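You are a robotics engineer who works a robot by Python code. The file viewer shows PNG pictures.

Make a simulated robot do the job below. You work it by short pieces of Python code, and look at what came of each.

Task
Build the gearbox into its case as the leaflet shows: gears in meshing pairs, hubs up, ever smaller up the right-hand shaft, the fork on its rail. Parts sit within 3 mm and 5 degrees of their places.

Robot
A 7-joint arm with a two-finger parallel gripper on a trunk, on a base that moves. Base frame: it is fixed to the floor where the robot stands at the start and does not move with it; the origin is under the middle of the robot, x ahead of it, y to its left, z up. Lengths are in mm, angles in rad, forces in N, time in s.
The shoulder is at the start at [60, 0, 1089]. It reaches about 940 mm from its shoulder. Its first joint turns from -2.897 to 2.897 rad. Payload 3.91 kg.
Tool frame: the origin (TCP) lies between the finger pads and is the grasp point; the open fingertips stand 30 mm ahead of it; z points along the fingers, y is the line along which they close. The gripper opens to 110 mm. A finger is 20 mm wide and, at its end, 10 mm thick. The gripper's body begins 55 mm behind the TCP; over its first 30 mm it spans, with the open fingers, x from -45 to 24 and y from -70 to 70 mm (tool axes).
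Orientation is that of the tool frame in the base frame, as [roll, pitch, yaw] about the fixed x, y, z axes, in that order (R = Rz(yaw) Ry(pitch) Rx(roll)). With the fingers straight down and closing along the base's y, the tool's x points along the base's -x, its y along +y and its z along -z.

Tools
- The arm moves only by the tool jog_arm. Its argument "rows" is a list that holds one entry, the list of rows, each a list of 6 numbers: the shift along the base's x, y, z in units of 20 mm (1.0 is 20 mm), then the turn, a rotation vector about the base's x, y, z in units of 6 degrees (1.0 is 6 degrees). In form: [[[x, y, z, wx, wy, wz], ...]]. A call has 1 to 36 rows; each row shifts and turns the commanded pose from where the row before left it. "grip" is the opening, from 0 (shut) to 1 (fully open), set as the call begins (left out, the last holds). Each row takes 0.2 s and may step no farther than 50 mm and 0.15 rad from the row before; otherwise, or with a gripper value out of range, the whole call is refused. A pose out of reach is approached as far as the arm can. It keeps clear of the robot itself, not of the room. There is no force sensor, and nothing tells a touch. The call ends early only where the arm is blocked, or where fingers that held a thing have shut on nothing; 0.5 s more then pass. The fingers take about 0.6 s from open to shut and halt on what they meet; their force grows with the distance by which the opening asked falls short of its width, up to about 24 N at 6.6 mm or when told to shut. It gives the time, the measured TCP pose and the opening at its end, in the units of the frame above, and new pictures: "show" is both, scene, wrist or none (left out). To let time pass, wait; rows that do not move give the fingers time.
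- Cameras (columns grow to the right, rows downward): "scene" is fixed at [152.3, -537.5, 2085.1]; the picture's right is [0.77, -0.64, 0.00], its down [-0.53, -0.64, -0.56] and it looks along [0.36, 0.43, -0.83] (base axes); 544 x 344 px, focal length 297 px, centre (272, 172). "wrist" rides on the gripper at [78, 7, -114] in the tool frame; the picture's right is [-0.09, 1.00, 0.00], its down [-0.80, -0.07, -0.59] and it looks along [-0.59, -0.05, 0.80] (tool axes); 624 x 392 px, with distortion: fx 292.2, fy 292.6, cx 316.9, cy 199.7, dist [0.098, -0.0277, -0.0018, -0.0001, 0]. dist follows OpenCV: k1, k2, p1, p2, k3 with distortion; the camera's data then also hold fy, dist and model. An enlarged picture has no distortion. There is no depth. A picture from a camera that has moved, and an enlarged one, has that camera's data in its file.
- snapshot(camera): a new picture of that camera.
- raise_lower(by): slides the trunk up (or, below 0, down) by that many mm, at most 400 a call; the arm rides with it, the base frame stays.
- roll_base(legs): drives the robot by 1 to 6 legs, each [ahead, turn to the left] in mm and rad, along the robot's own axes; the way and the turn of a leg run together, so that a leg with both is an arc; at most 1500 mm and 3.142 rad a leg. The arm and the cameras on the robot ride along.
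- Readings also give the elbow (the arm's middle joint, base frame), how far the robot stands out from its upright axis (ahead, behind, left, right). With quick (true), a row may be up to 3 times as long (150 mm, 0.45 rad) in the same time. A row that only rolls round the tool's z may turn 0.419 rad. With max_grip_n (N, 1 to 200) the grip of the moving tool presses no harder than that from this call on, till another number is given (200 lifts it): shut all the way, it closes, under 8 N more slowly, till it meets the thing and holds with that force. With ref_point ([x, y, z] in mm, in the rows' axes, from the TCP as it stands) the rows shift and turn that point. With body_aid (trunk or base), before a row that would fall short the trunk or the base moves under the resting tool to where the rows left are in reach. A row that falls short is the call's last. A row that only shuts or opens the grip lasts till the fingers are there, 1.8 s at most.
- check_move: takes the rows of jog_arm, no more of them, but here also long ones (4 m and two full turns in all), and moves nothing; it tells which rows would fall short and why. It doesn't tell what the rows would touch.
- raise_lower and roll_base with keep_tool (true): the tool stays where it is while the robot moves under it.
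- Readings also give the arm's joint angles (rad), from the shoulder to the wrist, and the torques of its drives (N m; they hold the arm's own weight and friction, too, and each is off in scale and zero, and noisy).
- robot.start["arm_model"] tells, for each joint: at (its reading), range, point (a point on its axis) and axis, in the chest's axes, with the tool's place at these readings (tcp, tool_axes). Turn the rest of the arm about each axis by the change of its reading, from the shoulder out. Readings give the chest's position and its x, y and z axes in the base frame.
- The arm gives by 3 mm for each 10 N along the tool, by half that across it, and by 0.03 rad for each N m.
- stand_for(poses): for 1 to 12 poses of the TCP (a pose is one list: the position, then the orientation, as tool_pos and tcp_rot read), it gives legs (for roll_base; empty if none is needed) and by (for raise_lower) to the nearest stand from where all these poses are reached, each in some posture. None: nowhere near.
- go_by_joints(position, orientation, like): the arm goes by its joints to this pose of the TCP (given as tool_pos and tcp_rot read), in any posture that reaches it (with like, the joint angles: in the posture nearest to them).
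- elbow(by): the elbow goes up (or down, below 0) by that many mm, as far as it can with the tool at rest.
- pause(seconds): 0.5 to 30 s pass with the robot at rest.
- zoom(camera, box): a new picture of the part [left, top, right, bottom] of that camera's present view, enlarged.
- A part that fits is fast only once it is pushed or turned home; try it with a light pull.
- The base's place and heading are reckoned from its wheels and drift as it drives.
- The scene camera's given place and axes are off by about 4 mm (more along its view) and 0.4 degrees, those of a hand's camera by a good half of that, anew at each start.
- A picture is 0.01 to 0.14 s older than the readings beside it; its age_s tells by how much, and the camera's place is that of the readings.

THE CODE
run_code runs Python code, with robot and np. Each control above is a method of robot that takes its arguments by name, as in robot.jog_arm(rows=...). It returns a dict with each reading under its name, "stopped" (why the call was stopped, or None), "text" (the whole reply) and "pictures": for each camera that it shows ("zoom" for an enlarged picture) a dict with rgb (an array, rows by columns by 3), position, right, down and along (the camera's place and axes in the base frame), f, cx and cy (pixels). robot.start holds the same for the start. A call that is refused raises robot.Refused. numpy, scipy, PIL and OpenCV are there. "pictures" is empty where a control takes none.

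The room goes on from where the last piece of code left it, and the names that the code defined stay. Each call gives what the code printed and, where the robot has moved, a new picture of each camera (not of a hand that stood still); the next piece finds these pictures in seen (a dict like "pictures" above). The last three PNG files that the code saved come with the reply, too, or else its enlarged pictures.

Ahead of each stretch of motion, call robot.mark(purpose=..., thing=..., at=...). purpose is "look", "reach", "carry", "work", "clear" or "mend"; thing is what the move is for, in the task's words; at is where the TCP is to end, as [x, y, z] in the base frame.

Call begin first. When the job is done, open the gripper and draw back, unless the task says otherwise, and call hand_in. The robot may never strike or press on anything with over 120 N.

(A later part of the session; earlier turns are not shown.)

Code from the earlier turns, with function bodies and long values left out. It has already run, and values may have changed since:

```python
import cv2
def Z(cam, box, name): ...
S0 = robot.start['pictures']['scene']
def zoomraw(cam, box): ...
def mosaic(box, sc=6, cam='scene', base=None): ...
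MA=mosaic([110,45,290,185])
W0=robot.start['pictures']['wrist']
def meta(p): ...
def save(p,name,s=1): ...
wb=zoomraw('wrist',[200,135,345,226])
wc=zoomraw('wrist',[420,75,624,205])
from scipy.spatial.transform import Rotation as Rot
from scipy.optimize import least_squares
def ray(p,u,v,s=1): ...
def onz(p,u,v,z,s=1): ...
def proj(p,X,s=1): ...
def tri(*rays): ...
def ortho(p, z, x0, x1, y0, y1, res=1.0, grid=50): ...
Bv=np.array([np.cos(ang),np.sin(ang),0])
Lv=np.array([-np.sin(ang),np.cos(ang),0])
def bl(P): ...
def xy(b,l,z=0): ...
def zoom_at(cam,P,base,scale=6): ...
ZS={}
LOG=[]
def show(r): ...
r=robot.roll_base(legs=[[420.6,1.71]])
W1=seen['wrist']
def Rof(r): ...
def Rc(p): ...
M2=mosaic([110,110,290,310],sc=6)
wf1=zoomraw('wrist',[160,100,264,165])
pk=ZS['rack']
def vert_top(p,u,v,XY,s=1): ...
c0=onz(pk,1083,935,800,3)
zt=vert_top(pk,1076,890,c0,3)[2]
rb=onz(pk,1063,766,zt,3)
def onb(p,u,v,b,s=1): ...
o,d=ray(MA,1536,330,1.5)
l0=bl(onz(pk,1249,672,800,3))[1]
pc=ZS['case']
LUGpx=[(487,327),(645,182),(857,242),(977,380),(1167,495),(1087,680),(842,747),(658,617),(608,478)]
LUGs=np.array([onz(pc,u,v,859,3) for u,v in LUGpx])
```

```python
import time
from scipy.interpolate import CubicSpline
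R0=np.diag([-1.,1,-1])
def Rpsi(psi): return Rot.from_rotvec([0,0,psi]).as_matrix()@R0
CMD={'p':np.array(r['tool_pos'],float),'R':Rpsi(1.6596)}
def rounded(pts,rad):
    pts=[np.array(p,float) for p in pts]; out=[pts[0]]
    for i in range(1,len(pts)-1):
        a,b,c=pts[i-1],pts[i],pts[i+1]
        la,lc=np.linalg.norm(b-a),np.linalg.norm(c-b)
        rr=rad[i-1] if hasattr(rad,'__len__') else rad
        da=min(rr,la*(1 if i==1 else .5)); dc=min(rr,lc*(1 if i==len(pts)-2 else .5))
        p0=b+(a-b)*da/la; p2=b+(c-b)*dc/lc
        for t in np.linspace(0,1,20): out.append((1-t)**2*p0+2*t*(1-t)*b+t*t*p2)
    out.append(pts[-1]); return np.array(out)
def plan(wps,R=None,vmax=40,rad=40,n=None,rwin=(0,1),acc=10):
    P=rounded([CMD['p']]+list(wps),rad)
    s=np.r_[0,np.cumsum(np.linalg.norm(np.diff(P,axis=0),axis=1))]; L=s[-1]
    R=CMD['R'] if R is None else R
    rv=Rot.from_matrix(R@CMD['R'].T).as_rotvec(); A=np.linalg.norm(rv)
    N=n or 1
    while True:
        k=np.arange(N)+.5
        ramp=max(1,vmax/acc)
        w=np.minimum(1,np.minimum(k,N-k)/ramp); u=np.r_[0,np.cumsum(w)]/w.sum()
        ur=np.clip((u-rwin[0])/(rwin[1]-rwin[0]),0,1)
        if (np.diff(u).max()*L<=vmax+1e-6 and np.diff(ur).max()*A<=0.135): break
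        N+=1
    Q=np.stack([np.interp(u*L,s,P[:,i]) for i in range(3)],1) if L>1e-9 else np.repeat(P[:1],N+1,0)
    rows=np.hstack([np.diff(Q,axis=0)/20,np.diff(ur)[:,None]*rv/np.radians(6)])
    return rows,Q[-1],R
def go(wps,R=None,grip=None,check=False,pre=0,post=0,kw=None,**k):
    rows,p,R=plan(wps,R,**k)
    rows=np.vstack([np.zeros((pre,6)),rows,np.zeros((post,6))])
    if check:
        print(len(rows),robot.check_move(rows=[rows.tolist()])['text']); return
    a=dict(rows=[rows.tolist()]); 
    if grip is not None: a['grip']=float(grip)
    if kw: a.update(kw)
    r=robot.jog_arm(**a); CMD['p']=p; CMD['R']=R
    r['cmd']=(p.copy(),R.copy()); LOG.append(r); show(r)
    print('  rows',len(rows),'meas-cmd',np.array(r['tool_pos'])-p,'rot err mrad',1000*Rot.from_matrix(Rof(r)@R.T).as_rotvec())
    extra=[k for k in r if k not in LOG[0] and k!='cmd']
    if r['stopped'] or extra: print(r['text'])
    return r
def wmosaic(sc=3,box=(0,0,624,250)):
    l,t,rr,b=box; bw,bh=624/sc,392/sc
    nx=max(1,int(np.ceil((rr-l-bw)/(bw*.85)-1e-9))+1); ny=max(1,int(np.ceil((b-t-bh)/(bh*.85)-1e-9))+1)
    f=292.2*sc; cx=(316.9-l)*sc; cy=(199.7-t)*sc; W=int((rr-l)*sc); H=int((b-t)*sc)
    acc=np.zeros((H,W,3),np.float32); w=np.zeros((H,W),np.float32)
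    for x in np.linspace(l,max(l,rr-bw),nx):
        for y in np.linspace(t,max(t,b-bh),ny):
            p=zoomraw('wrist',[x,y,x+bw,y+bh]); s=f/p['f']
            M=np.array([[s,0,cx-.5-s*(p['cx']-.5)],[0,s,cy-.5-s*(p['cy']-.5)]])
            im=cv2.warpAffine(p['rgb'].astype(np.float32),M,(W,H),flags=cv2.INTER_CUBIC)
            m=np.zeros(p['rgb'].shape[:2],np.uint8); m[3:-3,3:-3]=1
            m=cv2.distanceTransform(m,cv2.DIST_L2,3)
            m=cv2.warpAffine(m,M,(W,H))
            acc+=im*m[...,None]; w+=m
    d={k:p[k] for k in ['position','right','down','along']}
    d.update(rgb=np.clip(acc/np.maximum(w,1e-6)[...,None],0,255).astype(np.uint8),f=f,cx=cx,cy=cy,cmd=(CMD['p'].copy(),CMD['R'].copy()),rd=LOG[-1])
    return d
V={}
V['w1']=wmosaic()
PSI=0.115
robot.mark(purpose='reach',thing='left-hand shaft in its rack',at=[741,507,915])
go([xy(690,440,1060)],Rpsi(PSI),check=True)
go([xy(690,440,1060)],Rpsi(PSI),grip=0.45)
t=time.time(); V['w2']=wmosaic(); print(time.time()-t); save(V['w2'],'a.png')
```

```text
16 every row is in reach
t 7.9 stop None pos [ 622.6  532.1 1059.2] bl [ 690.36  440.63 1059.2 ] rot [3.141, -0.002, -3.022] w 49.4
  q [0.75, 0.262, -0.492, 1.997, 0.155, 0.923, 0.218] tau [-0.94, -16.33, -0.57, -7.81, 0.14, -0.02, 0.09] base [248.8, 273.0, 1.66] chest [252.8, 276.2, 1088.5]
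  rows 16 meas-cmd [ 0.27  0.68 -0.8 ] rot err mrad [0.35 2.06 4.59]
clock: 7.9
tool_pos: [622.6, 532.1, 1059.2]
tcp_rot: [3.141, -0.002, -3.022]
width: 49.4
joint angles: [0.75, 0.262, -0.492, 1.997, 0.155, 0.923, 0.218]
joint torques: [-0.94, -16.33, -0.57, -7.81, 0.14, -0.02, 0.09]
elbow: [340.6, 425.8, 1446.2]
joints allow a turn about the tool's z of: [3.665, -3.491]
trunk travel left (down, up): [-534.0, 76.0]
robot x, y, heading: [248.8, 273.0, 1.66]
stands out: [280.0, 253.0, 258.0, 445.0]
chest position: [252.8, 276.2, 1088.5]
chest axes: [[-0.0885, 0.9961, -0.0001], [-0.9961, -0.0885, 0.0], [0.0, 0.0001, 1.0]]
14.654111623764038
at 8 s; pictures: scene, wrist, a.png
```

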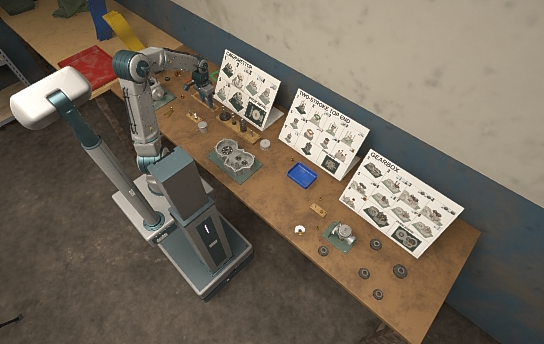

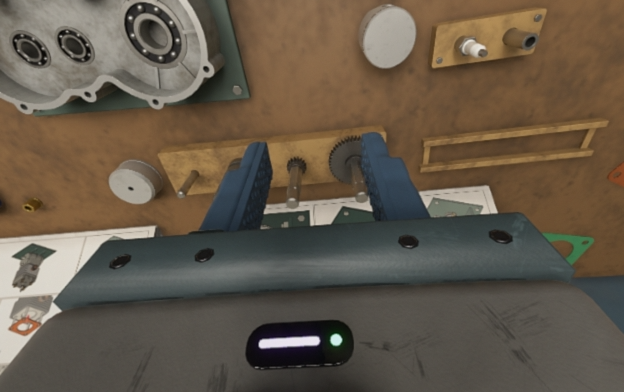

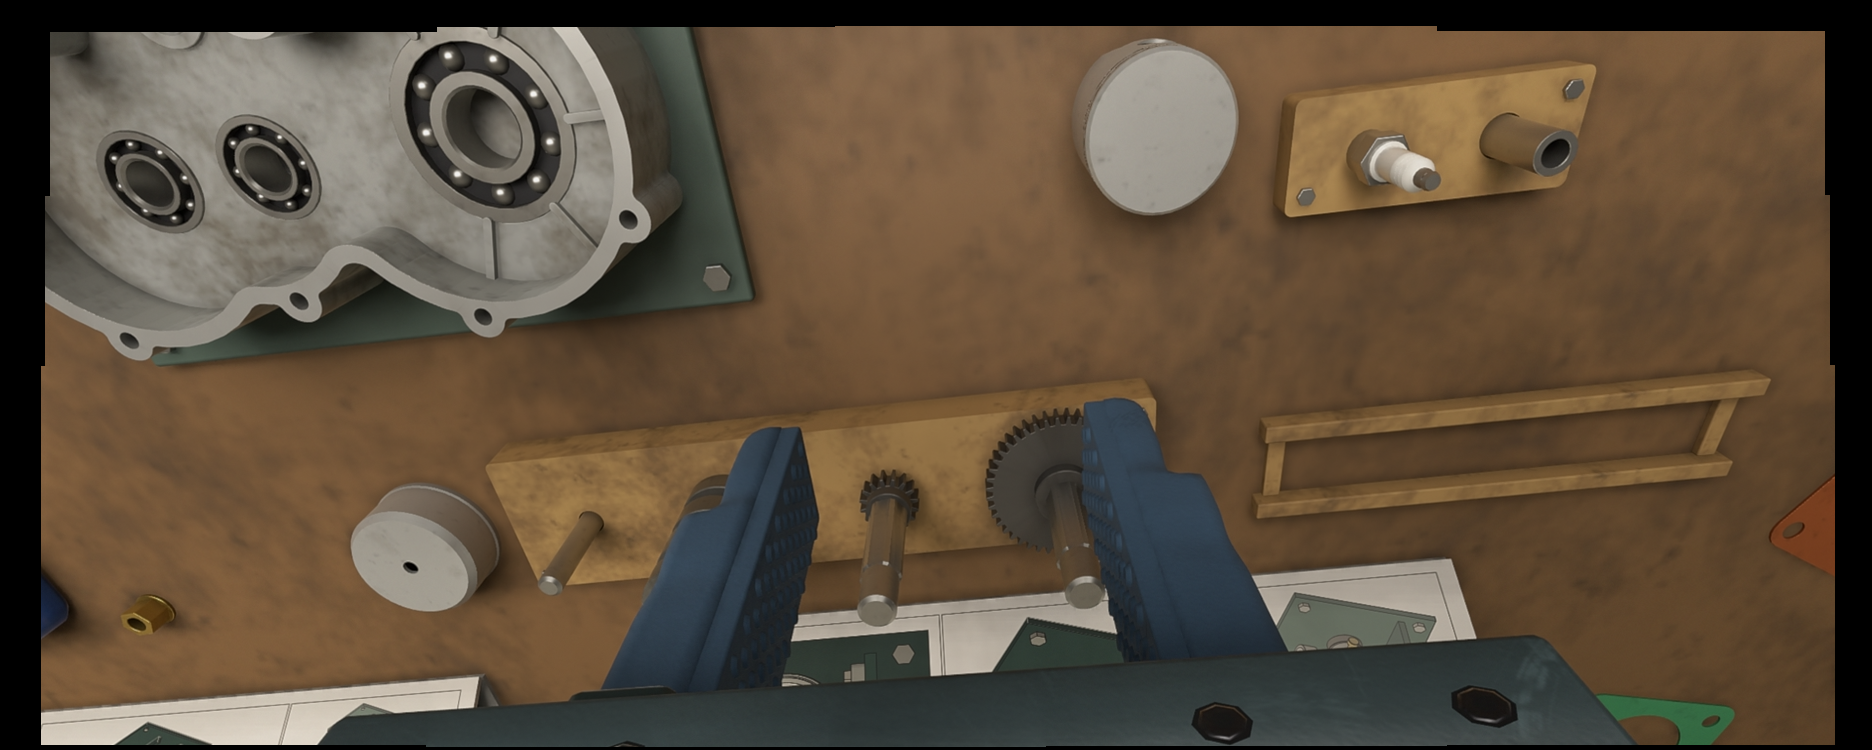

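```python
LOG[0]["joints allow a turn about the tool's z of"]=None
w=V['w2']
print(Rof(LOG[-1]).T@(w['position']-LOG[-1]['tool_pos'])); print(np.array2string(Rof(LOG[-1]).T@Rc(w),precision=4))
for k,(u,v,z) in {'lug1':(628,218,859),'lug2':(483,317,859),'lug3':(299,301,859),'lug4':(129,341,859),'bearL':(268,167,830),'bearR':(150,182,830),'Ltop':(877,610,913),'Rtop':(1084,592,913),'railtop':(550,586,875),'Lgear':(889,499,832),'rackc':(486,467,822)}.items():
    print(k,bl(onz(w,u,v,z)))
z1=zoomraw('wrist',[245,150,349,215]); save(z1,'a.png',2)
z2=zoomraw('wrist',[225,120,400,230]); save(z2,'b.png',2)
```

```text
[  77.6     6.65 -114.34]
[[-0.0889 -0.8014 -0.5916]
 [ 0.996  -0.072  -0.0519]
 [-0.0011 -0.5938  0.8045]]
lug1 [672.53 333.15 859.  ]
lug2 [699.4  270.39 859.  ]
lug3 [686.79 207.73 859.  ]
lug4 [693.78 138.06 859.  ]
bearL [647.45 200.43 830.  ]
bearR [647.49 155.45 830.  ]
Ltop [805.68 400.52 913.  ]
Rtop [805.81 477.33 913.  ]
railtop [806.37 259.64 875.  ]
Lgear [804.74 400.65 832.  ]
rackc [774.41 222.3  822.  ]
at 8 s; pictures: a.png, b.png
```

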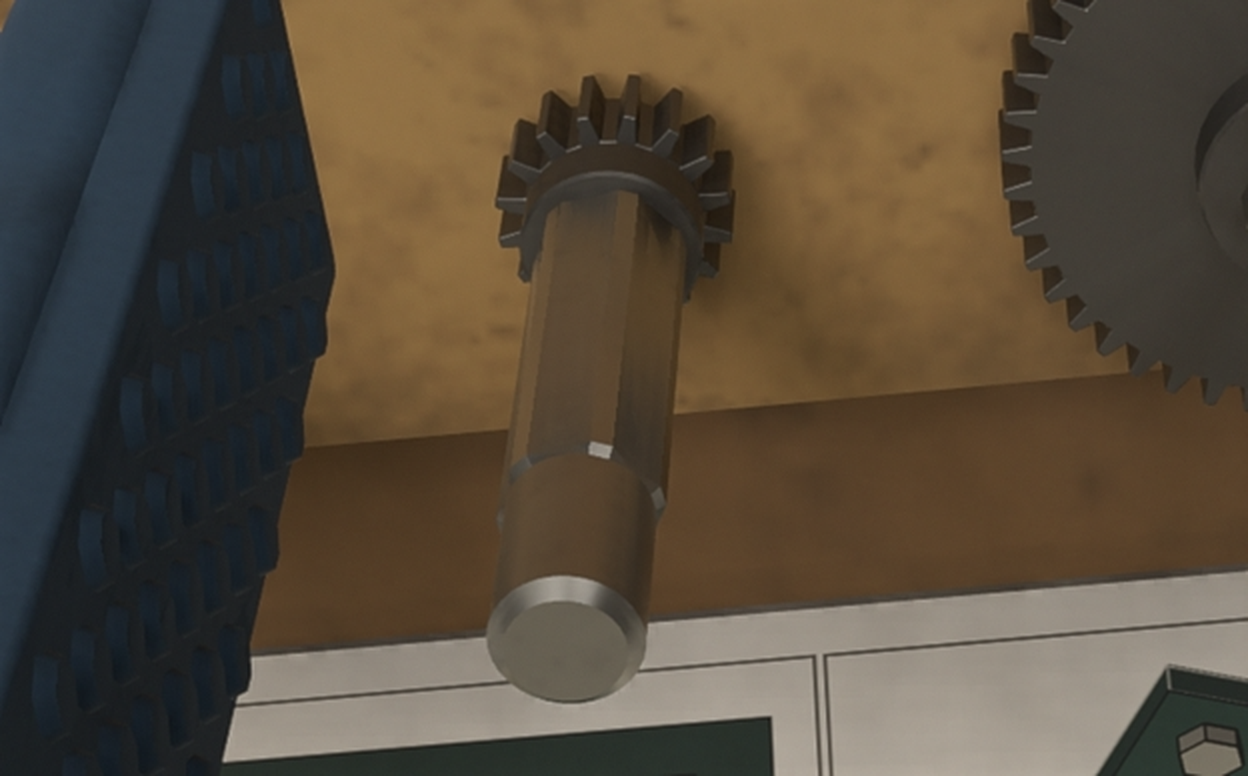

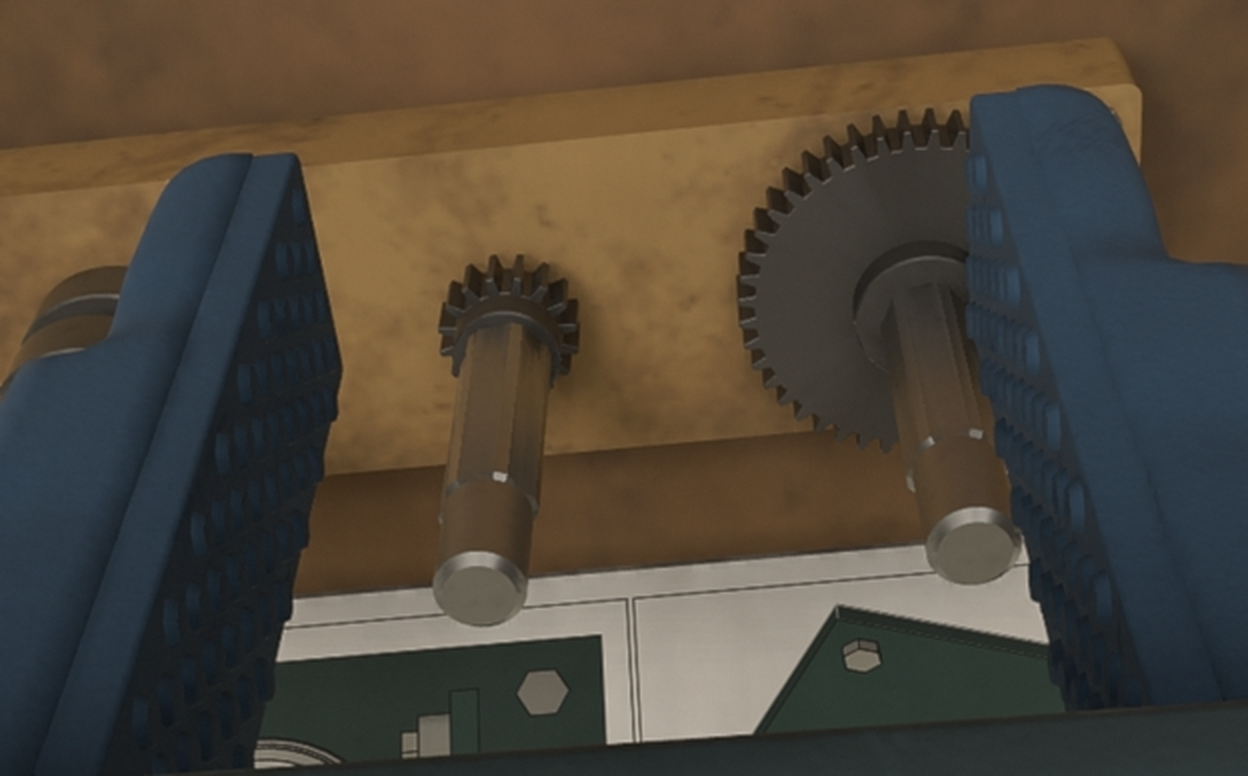

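```python
RCT=np.array([[-0.0883,-0.8011,-0.5920],[0.9961,-0.0714,-0.0518],[-0.0008,-0.5942,0.8043]])
U,_,Vt=np.linalg.svd(RCT); RCT=U@Vt
CT=np.array([77.5,6.7,-113.7])
def intool(p):
    d=dict(p); d.update(position=CT,right=RCT[:,0],down=RCT[:,1],along=RCT[:,2]); return d
for p,u,v in [(z2,298,153),(z2,343,372),(z2,971,96),(wb,97,99),(wb,181,357),(wf1,595,545),(wc,63,311),(wc,38,510)]:
    print(onz(intool(p),u,v,30,2))
# pad edges: lines along z
for p,pts_,y in [(z2,[(298,160),(110,740)],-24.7),(z2,[(973,105),(1152,700)],24.7)]:
    for u,v in pts_:
        o,d=ray(intool(p),u,v,2); print('edge',o+d*(y-o[1])/d[1])
# finger step
for u,v in [(1160,258),(1240,268),(1100,100)]:
    o,d=ray(intool(z2),u,v,2); print('outer',o+d*(10-o[0])/d[0])
for u,v in [(285,440),(372,455),(490,590),(670,770),(170,305)]:
    o,d=ray(intool(wc),u,v,2); print('outer110',o+d*(10-o[0])/d[0])
print(bl(onz(z1,565,650,913,2)), np.linalg.norm(onz(z1,487,640,911,2)-onz(z1,647,636,911,2)), np.linalg.norm(onz(z1,502,652,913,2)-onz(z1,628,648,913,2)))
print(bl(onz(z1,615,215,831,2)), np.linalg.norm(onz(z1,496,205,831,2)-onz(z1,733,237,831,2)))
```

```text
[ 12.07 -25.82  30.  ]
[ -7.14 -25.85  30.  ]
[12.18 24.46 30.  ]
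[ 11.92 -55.75  30.  ]
[ -7.19 -55.84  30.  ]
[ 12.04 -55.76  30.  ]
[12.27 54.46 30.  ]
[-6.9  54.48 30.  ]
edge [ 13.99 -24.7   24.58]
edge [ 14.68 -24.7  -39.46]
edge [11.11 24.7  30.74]
edge [ 11.51  24.7  -37.99]
outer [10.   34.    7.42]
outer [10.   38.7   5.29]
outer [10.   34.36 32.2 ]
outer110 [10.   65.33  8.76]
outer110 [10.   70.38  5.46]
outer110 [ 10.    70.12 -13.47]
outer110 [ 10.    71.03 -32.99]
outer110 [10.   65.14 34.41]
[807.25 400.2  913.  ] 15.040952242486247 11.79304715251318
[808.21 400.21 831.  ] 26.81077150194457
at 8 s; pictures: none, as the robot has not moved
```

```python
CT=np.array([75.0,7.35,-113.6])
def cmdcam(p,cmd=None):
    P,R=cmd or p.get('cmd') or (CMD['p'],CMD['R'])
    d=dict(p); M=R@RCT; d.update(position=P+R@CT,right=M[:,0],down=M[:,1],along=M[:,2]); return d
def wz(box):
    p=zoomraw('wrist',box); p['cmd']=(CMD['p'].copy(),CMD['R'].copy()); p['rd']=LOG[-1]; return p
def wz_at(P,scale=6,tool=False):
    base=intool(W0) if tool else cmdcam(W0)
    u,v=proj(base,np.array(P,float)); bw,bh=624/scale,392/scale
    l=min(max(u-bw/2,0),624-bw); t=min(max(v-bh/2,0),392-bh)
    return wz([l,t,l+bw,t+bh])
go([xy(800,403,1000),xy(809,400.5,958)],vmax=30)
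V['w3']=wmosaic(); save(V['w3'],'a.png')
z3=wz_at(xy(809,400.5,880),4); save(z3,'b.png',2)
```

```text
t 10.1 stop None pos [744.3 510.6 958.4] bl [807.91 402.47 958.4 ] rot [3.14, -0.004, -3.021] w 49.4
  q [1.016, 0.651, -0.422, 1.724, 0.339, 0.843, -0.051] tau [-0.41, -25.42, -2.2, -6.31, 0.16, -0.01, 0.09] base [248.8, 273.0, 1.66] chest [253.1, 276.1, 1088.5]
  rows 9 meas-cmd [-1.35  1.8   0.4 ] rot err mrad [1.11 4.16 5.59]
at 10 s; pictures: scene, wrist, a.png, b.png
```

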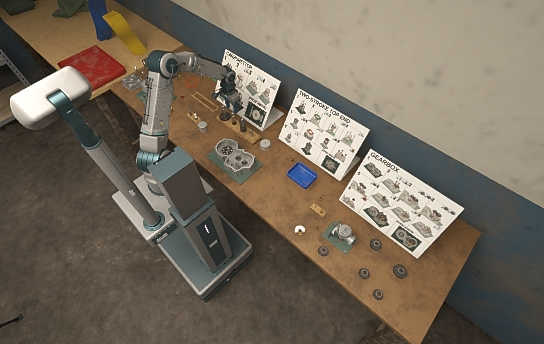

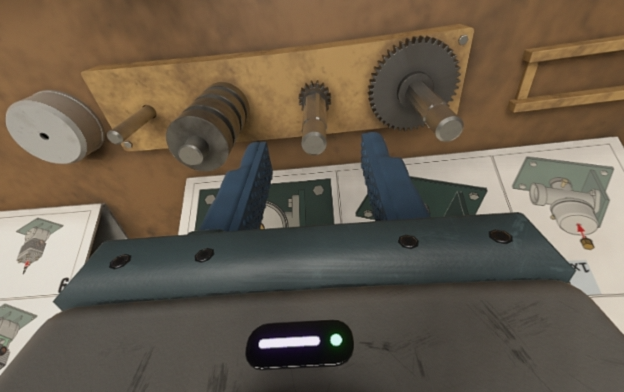

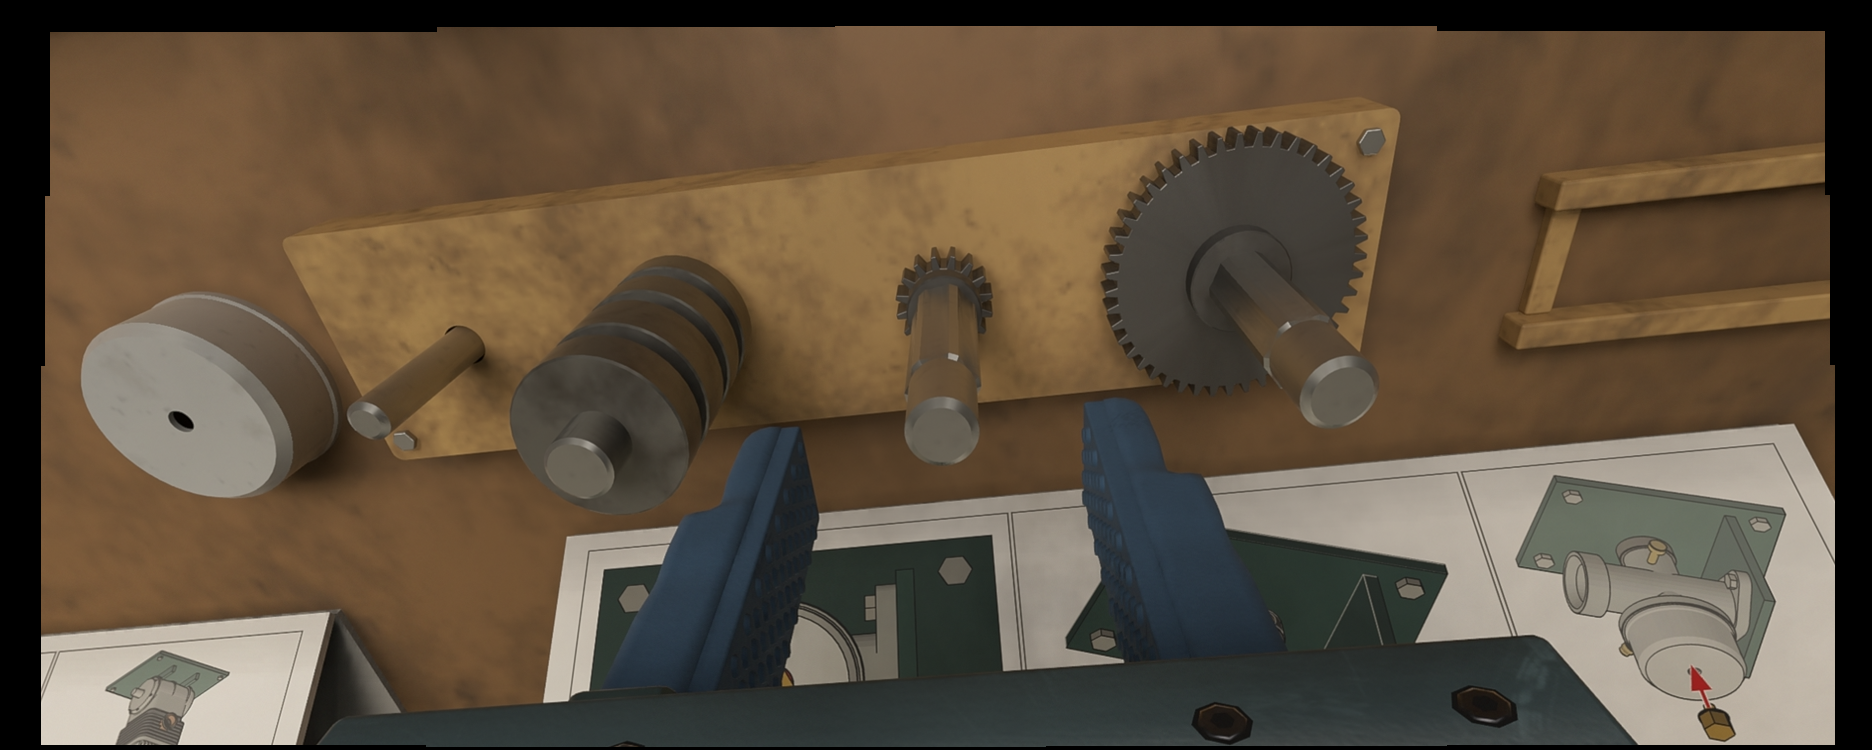

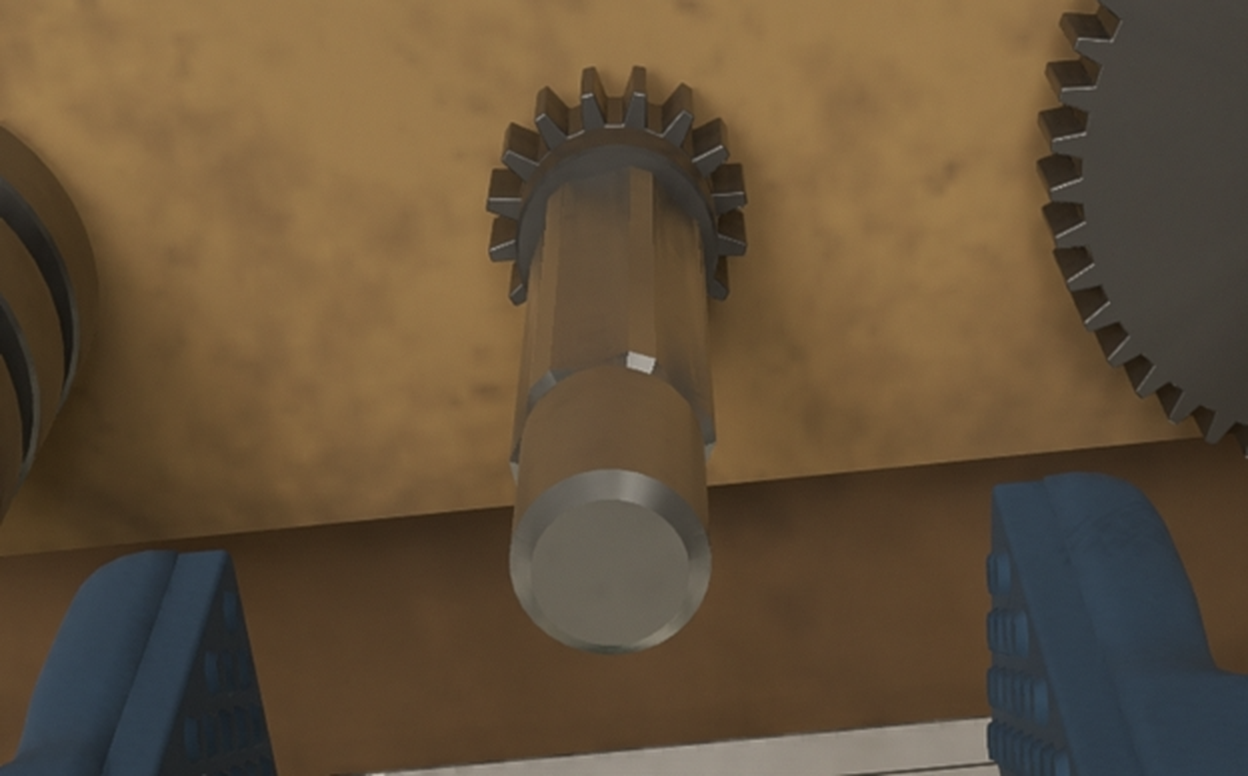

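```python
from scipy.ndimage import map_coordinates, gaussian_filter
def basis(n):
    n=np.array(n,float); n/=np.linalg.norm(n)
    a=np.array([1.,0,0]); a-=n*(a@n); a/=np.linalg.norm(a); return a,np.cross(n,a),n
def circ(c,r,angs,n=(0,0,1)):
    a,b,_=basis(n); t=np.radians(angs)[:,None]
    return np.array(c,float)+r*(np.cos(t)*a+np.sin(t)*b)
def sm(p,s=1.0):
    key='_sm%.1f'%s
    if key not in p: p[key]=gaussian_filter(p['rgb'].astype(np.float32),(s,s,0))
    return p[key]
def edge_search(p,uv,nrm,k=5,pol=0,thr=1.0):
    im=sm(p); ts=np.arange(-k-1,k+1.01,0.25)
    Q=uv[:,None,:]+ts[None,:,None]*nrm[:,None,:]-0.5
    prof=np.stack([map_coordinates(im[...,c],[Q[...,1],Q[...,0]],order=3,mode='nearest',prefilter=False) for c in range(3)],-1)
    g=np.gradient(prof,0.25,axis=1)
    m=np.linalg.norm(g,axis=2)/1.73 if pol==0 else pol*g.mean(2)
    i=np.argmax(m[:,3:-3],1)+3; a=np.arange(len(uv))
    y0,y1,y2=m[a,i-1],m[a,i],m[a,i+1]
    ok=(y1>=y0)&(y1>=y2)&(y1>thr)
    t=ts[i]+0.25*np.clip(0.5*(y0-y2)/np.minimum(y0-2*y1+y2,-1e-9),-1,1)
    E=uv+t[:,None]*nrm
    H,W=im.shape[:2]; ok&=(E[:,0]>3)&(E[:,0]<W-3)&(E[:,1]>3)&(E[:,1]<H-3)
    return E[ok]
def cedges(p,c,r,angs=None,k=5,pol=0,n=(0,0,1),thr=1.0):
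    angs=np.arange(0,360,4.) if angs is None else np.array(angs,float)
    uv=proj(p,circ(c,r,angs,n)); tg=proj(p,circ(c,r,angs+.5,n))-uv
    nr=np.stack([tg[:,1],-tg[:,0]],1); nr/=np.linalg.norm(nr,axis=1)[:,None]
    out=proj(p,circ(c,r+.1,angs,n))-uv; nr*=np.sign((nr*out).sum(1))[:,None]
    return edge_search(p,uv,nr,k,pol,thr)
def rays(p,E):
    d=np.array(p['along'])+((E[:,:1]-p['cx'])*np.array(p['right'])+(E[:,1:]-p['cy'])*np.array(p['down']))/p['f']
    return np.array(p['position'],float),d
def cres(p,E,c,r,n=(0,0,1)):
    o,d=rays(p,E); n=np.array(n,float); c=np.array(c,float)
    X=o+d*(((c-o)@n)/(d@n))[:,None]
    return np.linalg.norm(X-c,axis=1)-r
def fitc(p,c,r,free='r',angs=None,ks=(6,3,2),pol=0,n=(0,0,1),thr=1.0):
    c=np.array(c,float)
    for k in ks:
        E=cedges(p,c,r,angs,k,pol,n,thr)
        def un(x):
            return (np.array([x[0],x[1],x[2] if free=='z' else c[2]]), x[2] if free=='r' else r)
        x0=[c[0],c[1]]+([r] if free=='r' else [c[2]] if free=='z' else [])
        s=least_squares(lambda x:cres(p,E,*un(x),n),x0,loss='cauchy',f_scale=0.06)
        c,r=un(s.x)
    res=cres(p,E,c,r,n)
    return dict(c=c,r=r,E=E[np.abs(res)<0.25],mad=float(np.median(np.abs(res))),n=int((np.abs(res)<0.25).sum()))
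def pf(name,f,tob=False): print(name,bl(f['c']) if tob else f['c'],'r %.2f mad %.3f n %d'%(f['r'],f['mad'],f['n']))
def overlay(p,circles=(),pts=(),lines=(),s=2,name='a.png',crop=None):
    im=cv2.resize(p['rgb'],None,fx=s,fy=s,interpolation=cv2.INTER_CUBIC)
    for c in circles:
        uv=proj(p,circ(c[0],c[1],np.arange(0,361,3.),c[2] if len(c)>2 else (0,0,1)),s)-.5
        cv2.polylines(im,[np.round(uv*16).astype(np.int32)],False,(0,255,0),1,cv2.LINE_AA,4)
    for l in lines:
        uv=proj(p,np.array(l),s)-.5
        cv2.polylines(im,[np.round(uv*16).astype(np.int32)],False,(0,255,255),1,cv2.LINE_AA,4)
    for E in pts:
        for u,v in E: cv2.circle(im,(int(round((u*s-.5)*16)),int(round((v*s-.5)*16))),20,(255,0,0),-1,cv2.LINE_AA,4)
    if crop: im=im[int(crop[1]*s):int(crop[3]*s),int(crop[0]*s):int(crop[2]*s)]
    if name: save(im,name)
    return im
def truecam(p):
    d=dict(p); R=Rc(p)@RCT.T; d['position']=p['position']+R@(CT-np.array([77.5,6.7,-113.7])); return d
X,e=tri(ray(truecam(z1),565,650,2),ray(truecam(z3),610,573,2)); print(bl(X),e)
for a,b in [((1084,596),(1343,396)),((549,587),(367,420)),((411,567),(181,421)),((486,467),(284,243))]:
    X2,e=tri(ray(truecam(V['w2']),*a),ray(truecam(V['w3']),*b)); print(bl(X2),e)
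t=intool(z3)
f1=fitc(t,onz(t,610,573,45,2),5.9); pf('top',f1)
f2=fitc(t,f1['c']+[0,0,1.5],7.5,free='z',ks=(3,2)); pf('cham',f2)
f3=fitc(t,f1['c']+[0,0,1.5],7.5,free='r',ks=(3,2)); pf('cham',f3)
tips=np.array([(510,300),(490,255),(488,203),(503,157),(540,118),(587,97),(637,95),(686,113),(726,150),(745,199),(745,248),(726,294)])/2
s=least_squares(lambda x:cres(t,tips,x,13.5),[0,0,127]); print('pinion',s.x,s.fun)
overlay(t,[(f1['c'],f1['r']),(f2['c'],7.5),(s.x,13.5)],[f1['E'],f2['E']])
print(Rof(LOG[-1]).T@(z3['position']-LOG[-1]['tool_pos']), z3['position']-cmdcam(z3)['position'])
```

```text
[809.9  401.21 913.01] [0.45, 0.45]
[808.66 477.86 915.45] [0.4, 0.4]
[810.85 258.33 871.97] [0.5, 0.5]
[822.58 167.28 825.71] [0.09, 0.09]
[778.55 220.74 817.91] [0.36, 0.36]
top [-1.54 -1.07 45.  ] r 5.86 mad 0.021 n 75
cham [-1.92 -1.1  47.41] r 7.50 mad 0.011 n 85
cham [-1.48 -1.05 46.5 ] r 7.46 mad 0.011 n 85
pinion [ -4.09  -1.26 130.8 ] [ 0.06 -0.01 -0.04  0.09 -0.04 -0.08 -0.05  0.01  0.15  0.02 -0.01 -0.11]
[  76.76    7.21 -113.28] [-2.61  0.9   0.4 ]
at 10 s; pictures: a.png
```

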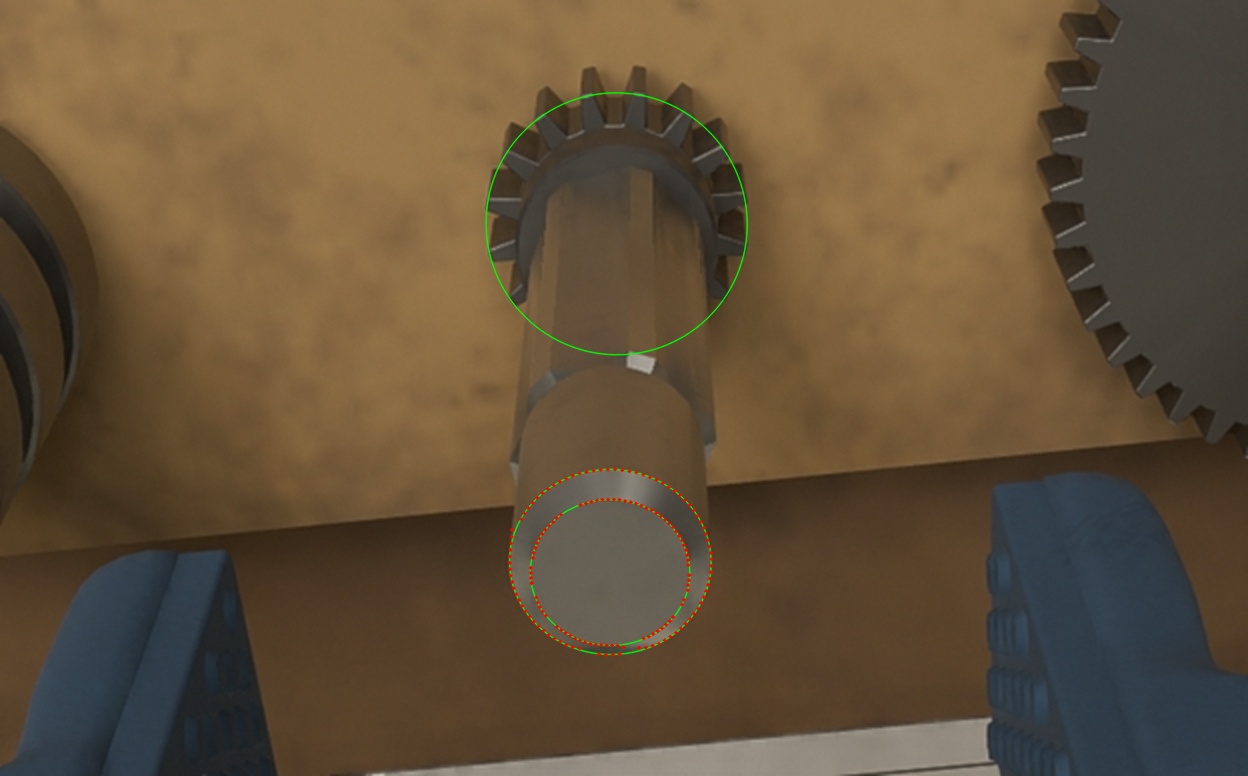

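```python
def T(x,y,z): return CMD['p']+CMD['R']@np.array([x,y,z],float)
def grip(g,**kw):
    r=robot.jog_arm(rows=[[[0]*6]],grip=float(g),**kw); r['cmd']=(CMD['p'].copy(),CMD['R'].copy()); LOG.append(r); show(r)
    print('  meas-cmd',np.array(r['tool_pos'])-CMD['p'],'rot err mrad',1000*Rot.from_matrix(Rof(r)@CMD['R'].T).as_rotvec()); return r
go([T(-2.3,-1.1,20),T(-2.3,-1.1,60)],vmax=18,acc=8)
r=grip(0)
z4=wz_at([0,0,35],3,tool=True); save(z4,'a.png',2)
```

```text
t 11.6 stop None pos [746.4 509.5 897.2] bl [809.83 401.09 897.2 ] rot [3.14, -0.004, -3.021] w 49.4
  q [1.052, 0.754, -0.377, 1.738, 0.387, 0.728, -0.091] tau [0.36, -26.71, -2.36, -5.97, 0.14, 0.01, 0.07] base [248.8, 273.0, 1.66] chest [253.1, 276.1, 1088.5]
  rows 6 meas-cmd [-1.67  1.53 -0.8 ] rot err mrad [1.11 4.16 5.59]
t 12.2 stop None pos [746.4 509.5 897.2] bl [809.83 401.09 897.2 ] rot [3.141, -0.002, -3.028] w 15.9
  q [1.052, 0.754, -0.377, 1.738, 0.389, 0.728, -0.087] tau [-0.11, -26.59, -2.55, -6.64, 0.09, -0.03, 0.07] base [248.8, 273.0, 1.66] chest [253.0, 276.1, 1088.5]
  meas-cmd [-1.67  1.53 -0.8 ] rot err mrad [ 0.36  2.05 -1.41]
at 12 s; pictures: scene, wrist, a.png
```

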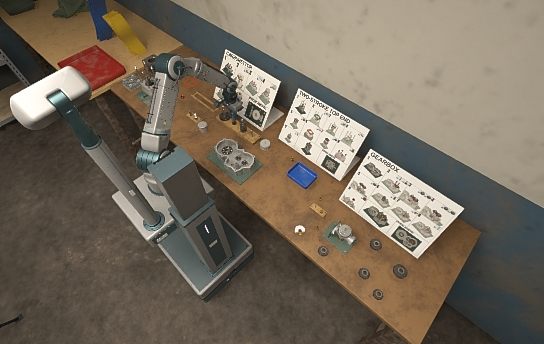

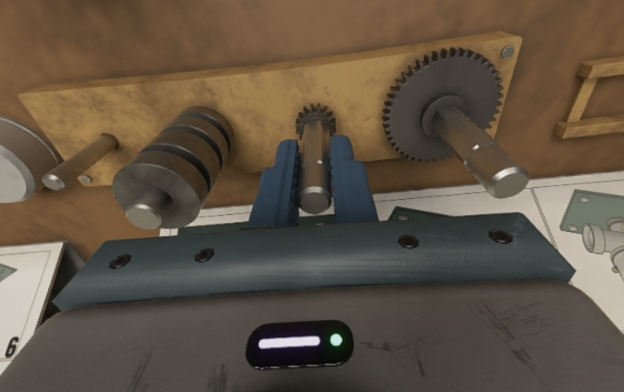

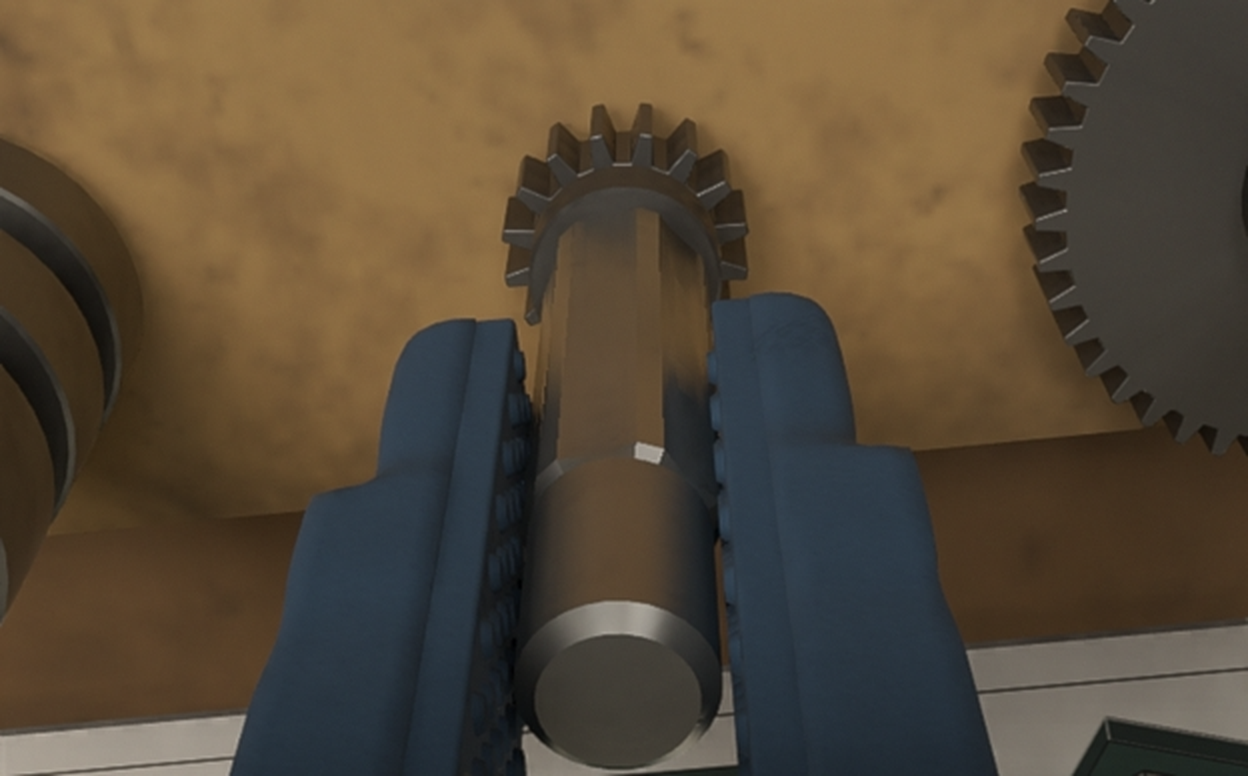

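```python
V['w4']=wmosaic()
robot.mark(purpose='carry',thing='left-hand shaft',at=xy(651,200,908).tolist())
p=bl(CMD['p'])
go([xy(p[0],p[1],935),xy(p[0],p[1],975),xy(735,360,1000),xy(655,205,1000),xy(651,200,970)],vmax=35,rad=[5,35,60,25],acc=7)
V['w5']=wmosaic(); save(V['w5'],'a.png')
z5=wz_at([0,0,85],4,tool=True); save(z5,'b.png',2)
s5=zoom_at('scene',xy(645,202,900),S0); save(s5,'c.png',2)
```

```text
t 14.4 stop stopped in row 10: the held thing left the tool; the commanded pose is now the measured one pos [ 661.2  408.8 1002.3] bl [ 711.5   313.17 1002.3 ] rot [3.136, 0.0, -3.025] w 0.0
  q [1.051, 0.356, -0.508, 2.077, 0.251, 0.766, -0.171] tau [-1.2, -16.45, -1.29, -6.95, 0.11, 0.22, 0.16] base [248.8, 273.0, 1.66] chest [252.7, 275.6, 1088.5]
  rows 16 meas-cmd [ 44.22 120.47  32.3 ] rot err mrad [5.56 0.65 1.59]
clock: 14.4
tool_pos: [661.2, 408.8, 1002.3]
tcp_rot: [3.136, 0.0, -3.025]
width: 0.0
joint angles: [1.051, 0.356, -0.508, 2.077, 0.251, 0.766, -0.171]
joint torques: [-1.2, -16.45, -1.29, -6.95, 0.11, 0.22, 0.16]
elbow: [391.1, 415.9, 1434.6]
joints allow a turn about the tool's z of: [4.014, -3.84]
trunk travel left (down, up): [-534.0, 76.0]
robot x, y, heading: [248.8, 273.0, 1.66]
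stands out: [253.0, 253.0, 258.0, 470.0]
chest position: [252.7, 275.6, 1088.5]
chest axes: [[-0.0884, 0.9961, 0.0005], [-0.9961, -0.0884, -0.0002], [-0.0001, -0.0005, 1.0]]
stopped in row 10: the held thing left the tool; the commanded pose is now the measured one
at 16 s; pictures: scene, wrist, a.png, b.png, c.png
```

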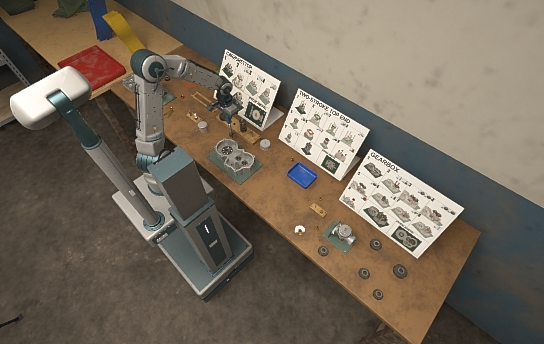

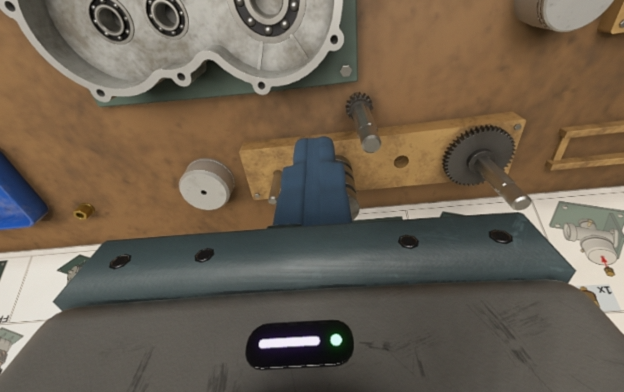

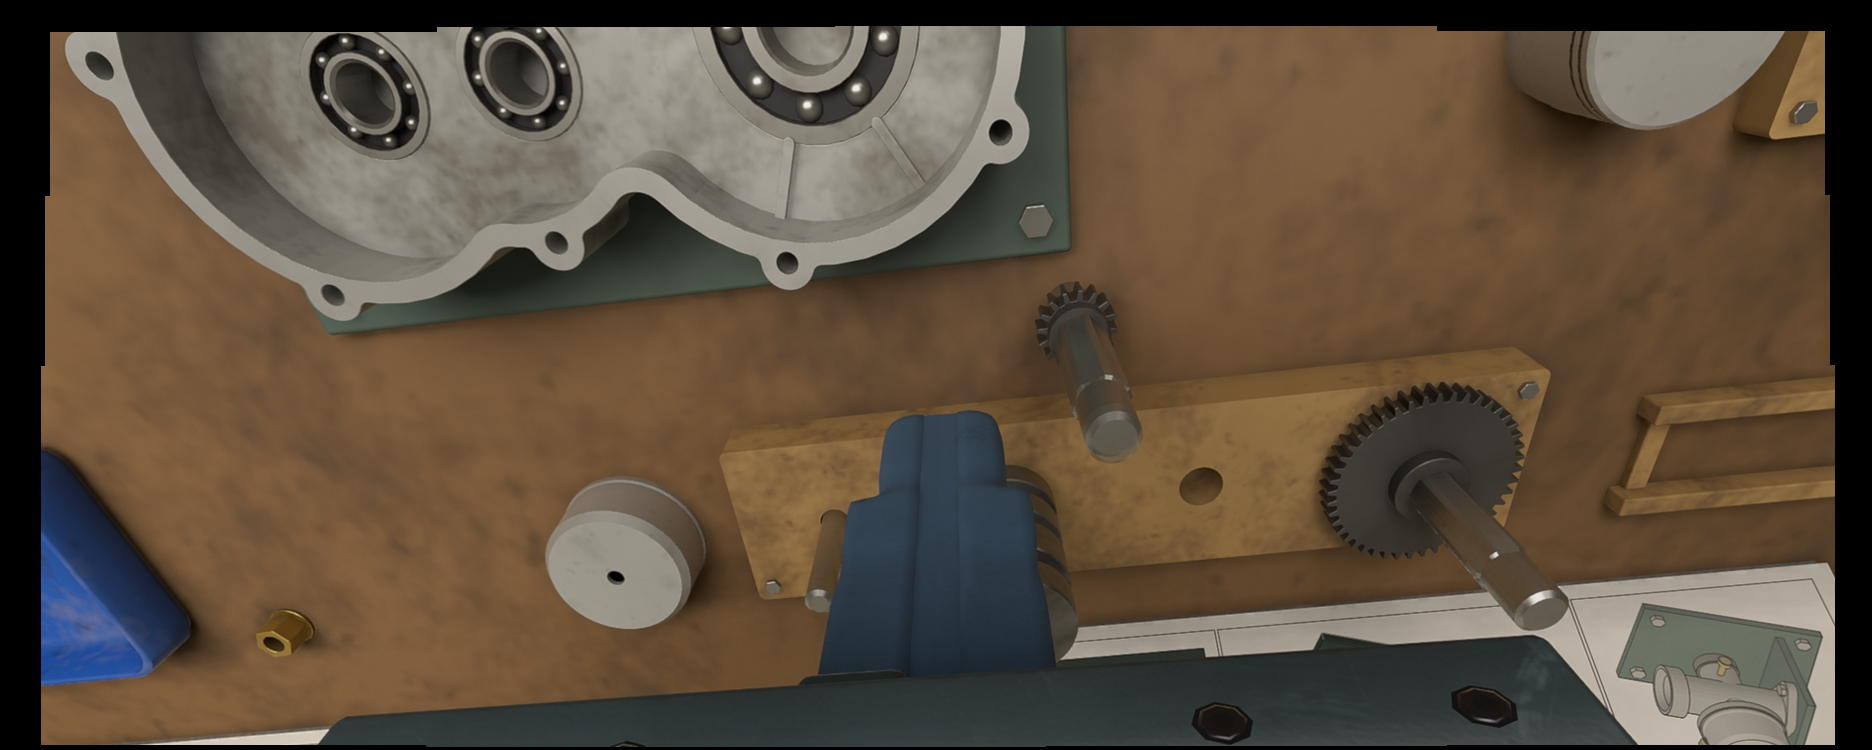

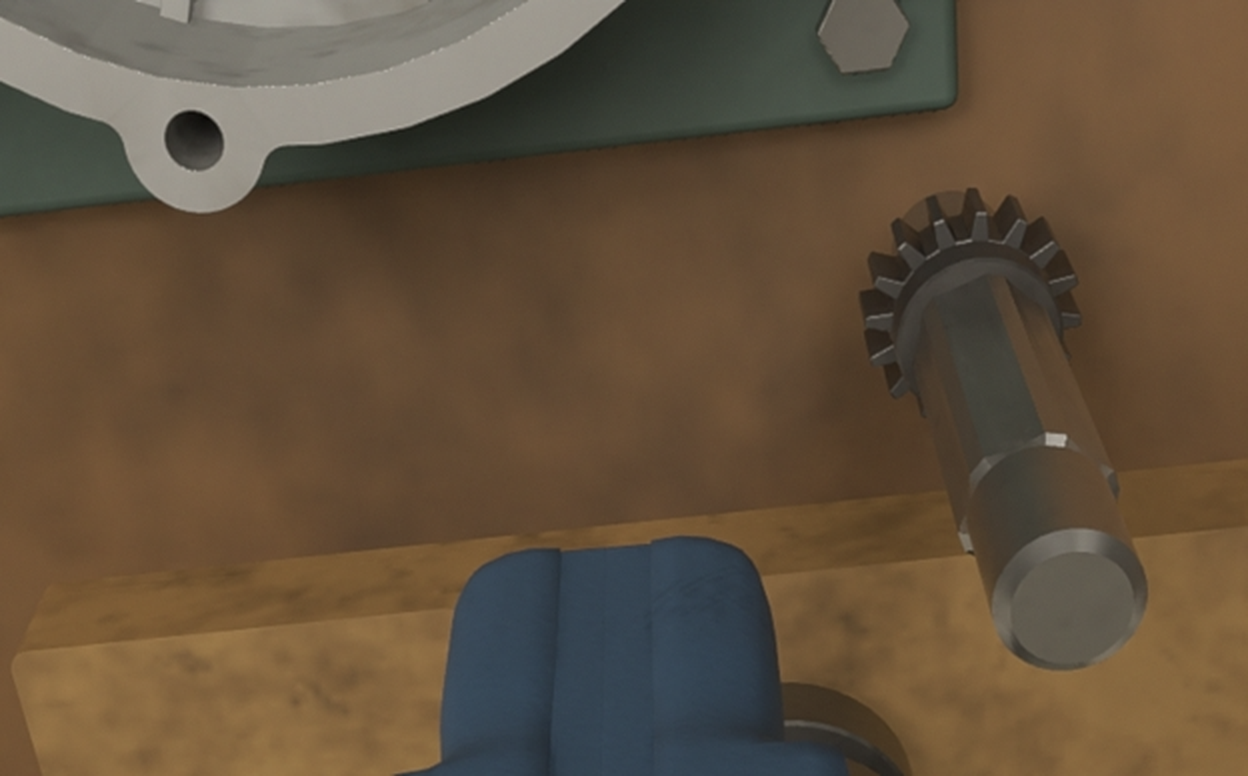

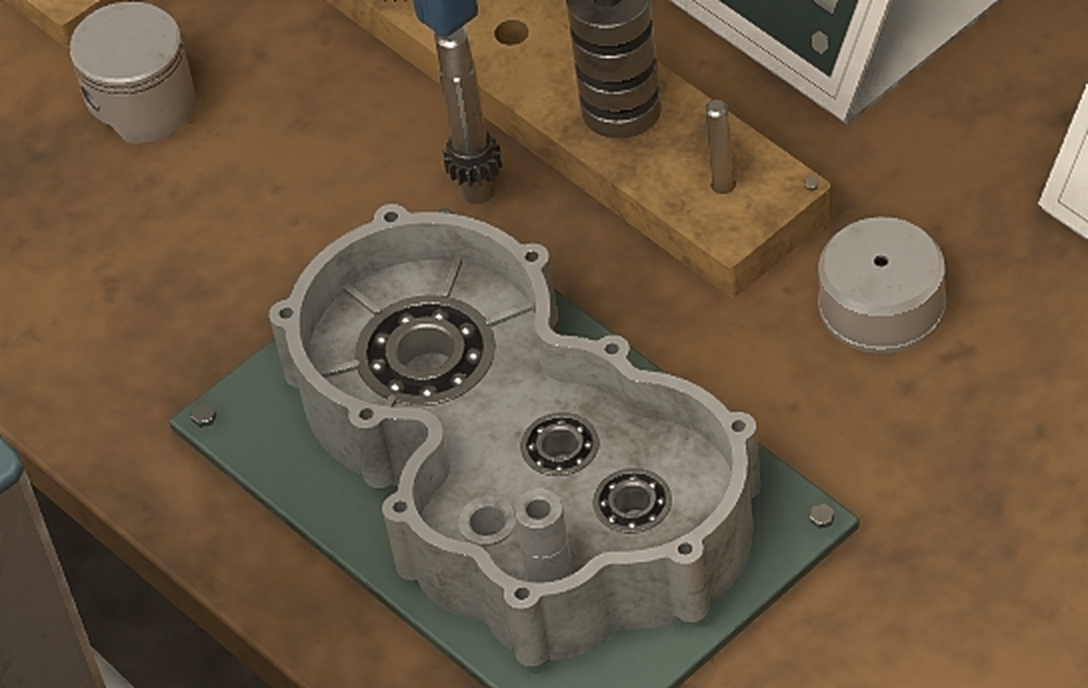

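```python
def resync(p=None):
    r=LOG[-1]; p=p or robot.snapshot(camera='wrist')['pictures']['wrist']
    R=Rot.from_matrix(Rc(p)@RCT.T).as_matrix()
    P=0.5*(np.array(r['tool_pos'])+p['position']-R@np.array([77.3,6.7,-113.6]))
    CMD['p']=P; CMD['R']=R; print('resync',P,bl(P),1000*Rot.from_matrix(R@Rpsi(PSI).T).as_rotvec())
resync(); V['w5']['cmd']=z5['cmd']=(CMD['p'].copy(),CMD['R'].copy())
z5b=wz_at([0,30,95],5,tool=True)
for zz in (z5,z5b):
    t=truecam(zz)
    f=fitc(t,onz(truecam(z5),1070,600,905,2),7.5,free='z',ks=(4,3,2)); pf('top chamfer',f,True)
tips=np.array([(893,393),(870,361),(866,323),(876,283),(903,248),(940,222),(979,213),(1021,222),(1056,246),(1076,280),(1081,318)])/2
s=least_squares(lambda x:cres(truecam(z5),tips,x,13.5),f['c']-[0,0,82]); print('pinion',bl(s.x))
t=intool(z4); f4=fitc(t,onz(t,618,684,-13,2),7.5,free='z'); pf('in hand top',f4)
tips=np.array([(528,320),(507,280),(504,236),(520,190),(553,156),(598,138),(644,138),(691,154),(727,186),(747,230),(746,273)])/2
s=least_squares(lambda x:cres(t,tips,x,13.5),[0,0,70]); print('pinion in hand',s.x)
for k in ['w2','w3','w4','w5']:
    w=V[k]; print(k,Rof(w['rd']).T@(w['position']-w['rd']['tool_pos']),1000*Rot.from_matrix(Rc(w)@RCT.T@w['cmd'][1].T).as_rotvec(),truecam(w)['position']-cmdcam(w)['position'])
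print(bl(onz(s5,478,192,800,2)))
save(z5b,'a.png',2)
```

```text
resync [ 660.5   409.28 1001.53] [ 710.87  313.75 1001.53] [2.63 0.51 2.  ]
top chamfer [740.72 354.57 905.51] r 7.50 mad 0.015 n 87
top chamfer [740.68 354.56 905.58] r 7.50 mad 0.011 n 51
pinion [743.44 355.31 820.47]
in hand top [ -0.06  -0.26 -12.34] r 7.50 mad 0.013 n 78
pinion in hand [-2.62 -0.16 70.86]
w2 [  77.6     6.65 -114.34] [0.59 2.53 4.02] [ 0.43  0.23 -0.01]
w3 [  76.76    7.21 -113.28] [-0.71  2.76  5.53] [-0.2   1.85  0.29]
w4 [  76.7     7.28 -113.84] [-0.6   3.36  2.28] [-0.71  2.27 -0.51]
w5 [  78.56    8.12 -112.06] [ 0.  0. -0.] [-0.5   0.51 -0.87]
[735.37 354.41 800.  ]
at 16 s; pictures: a.png
```

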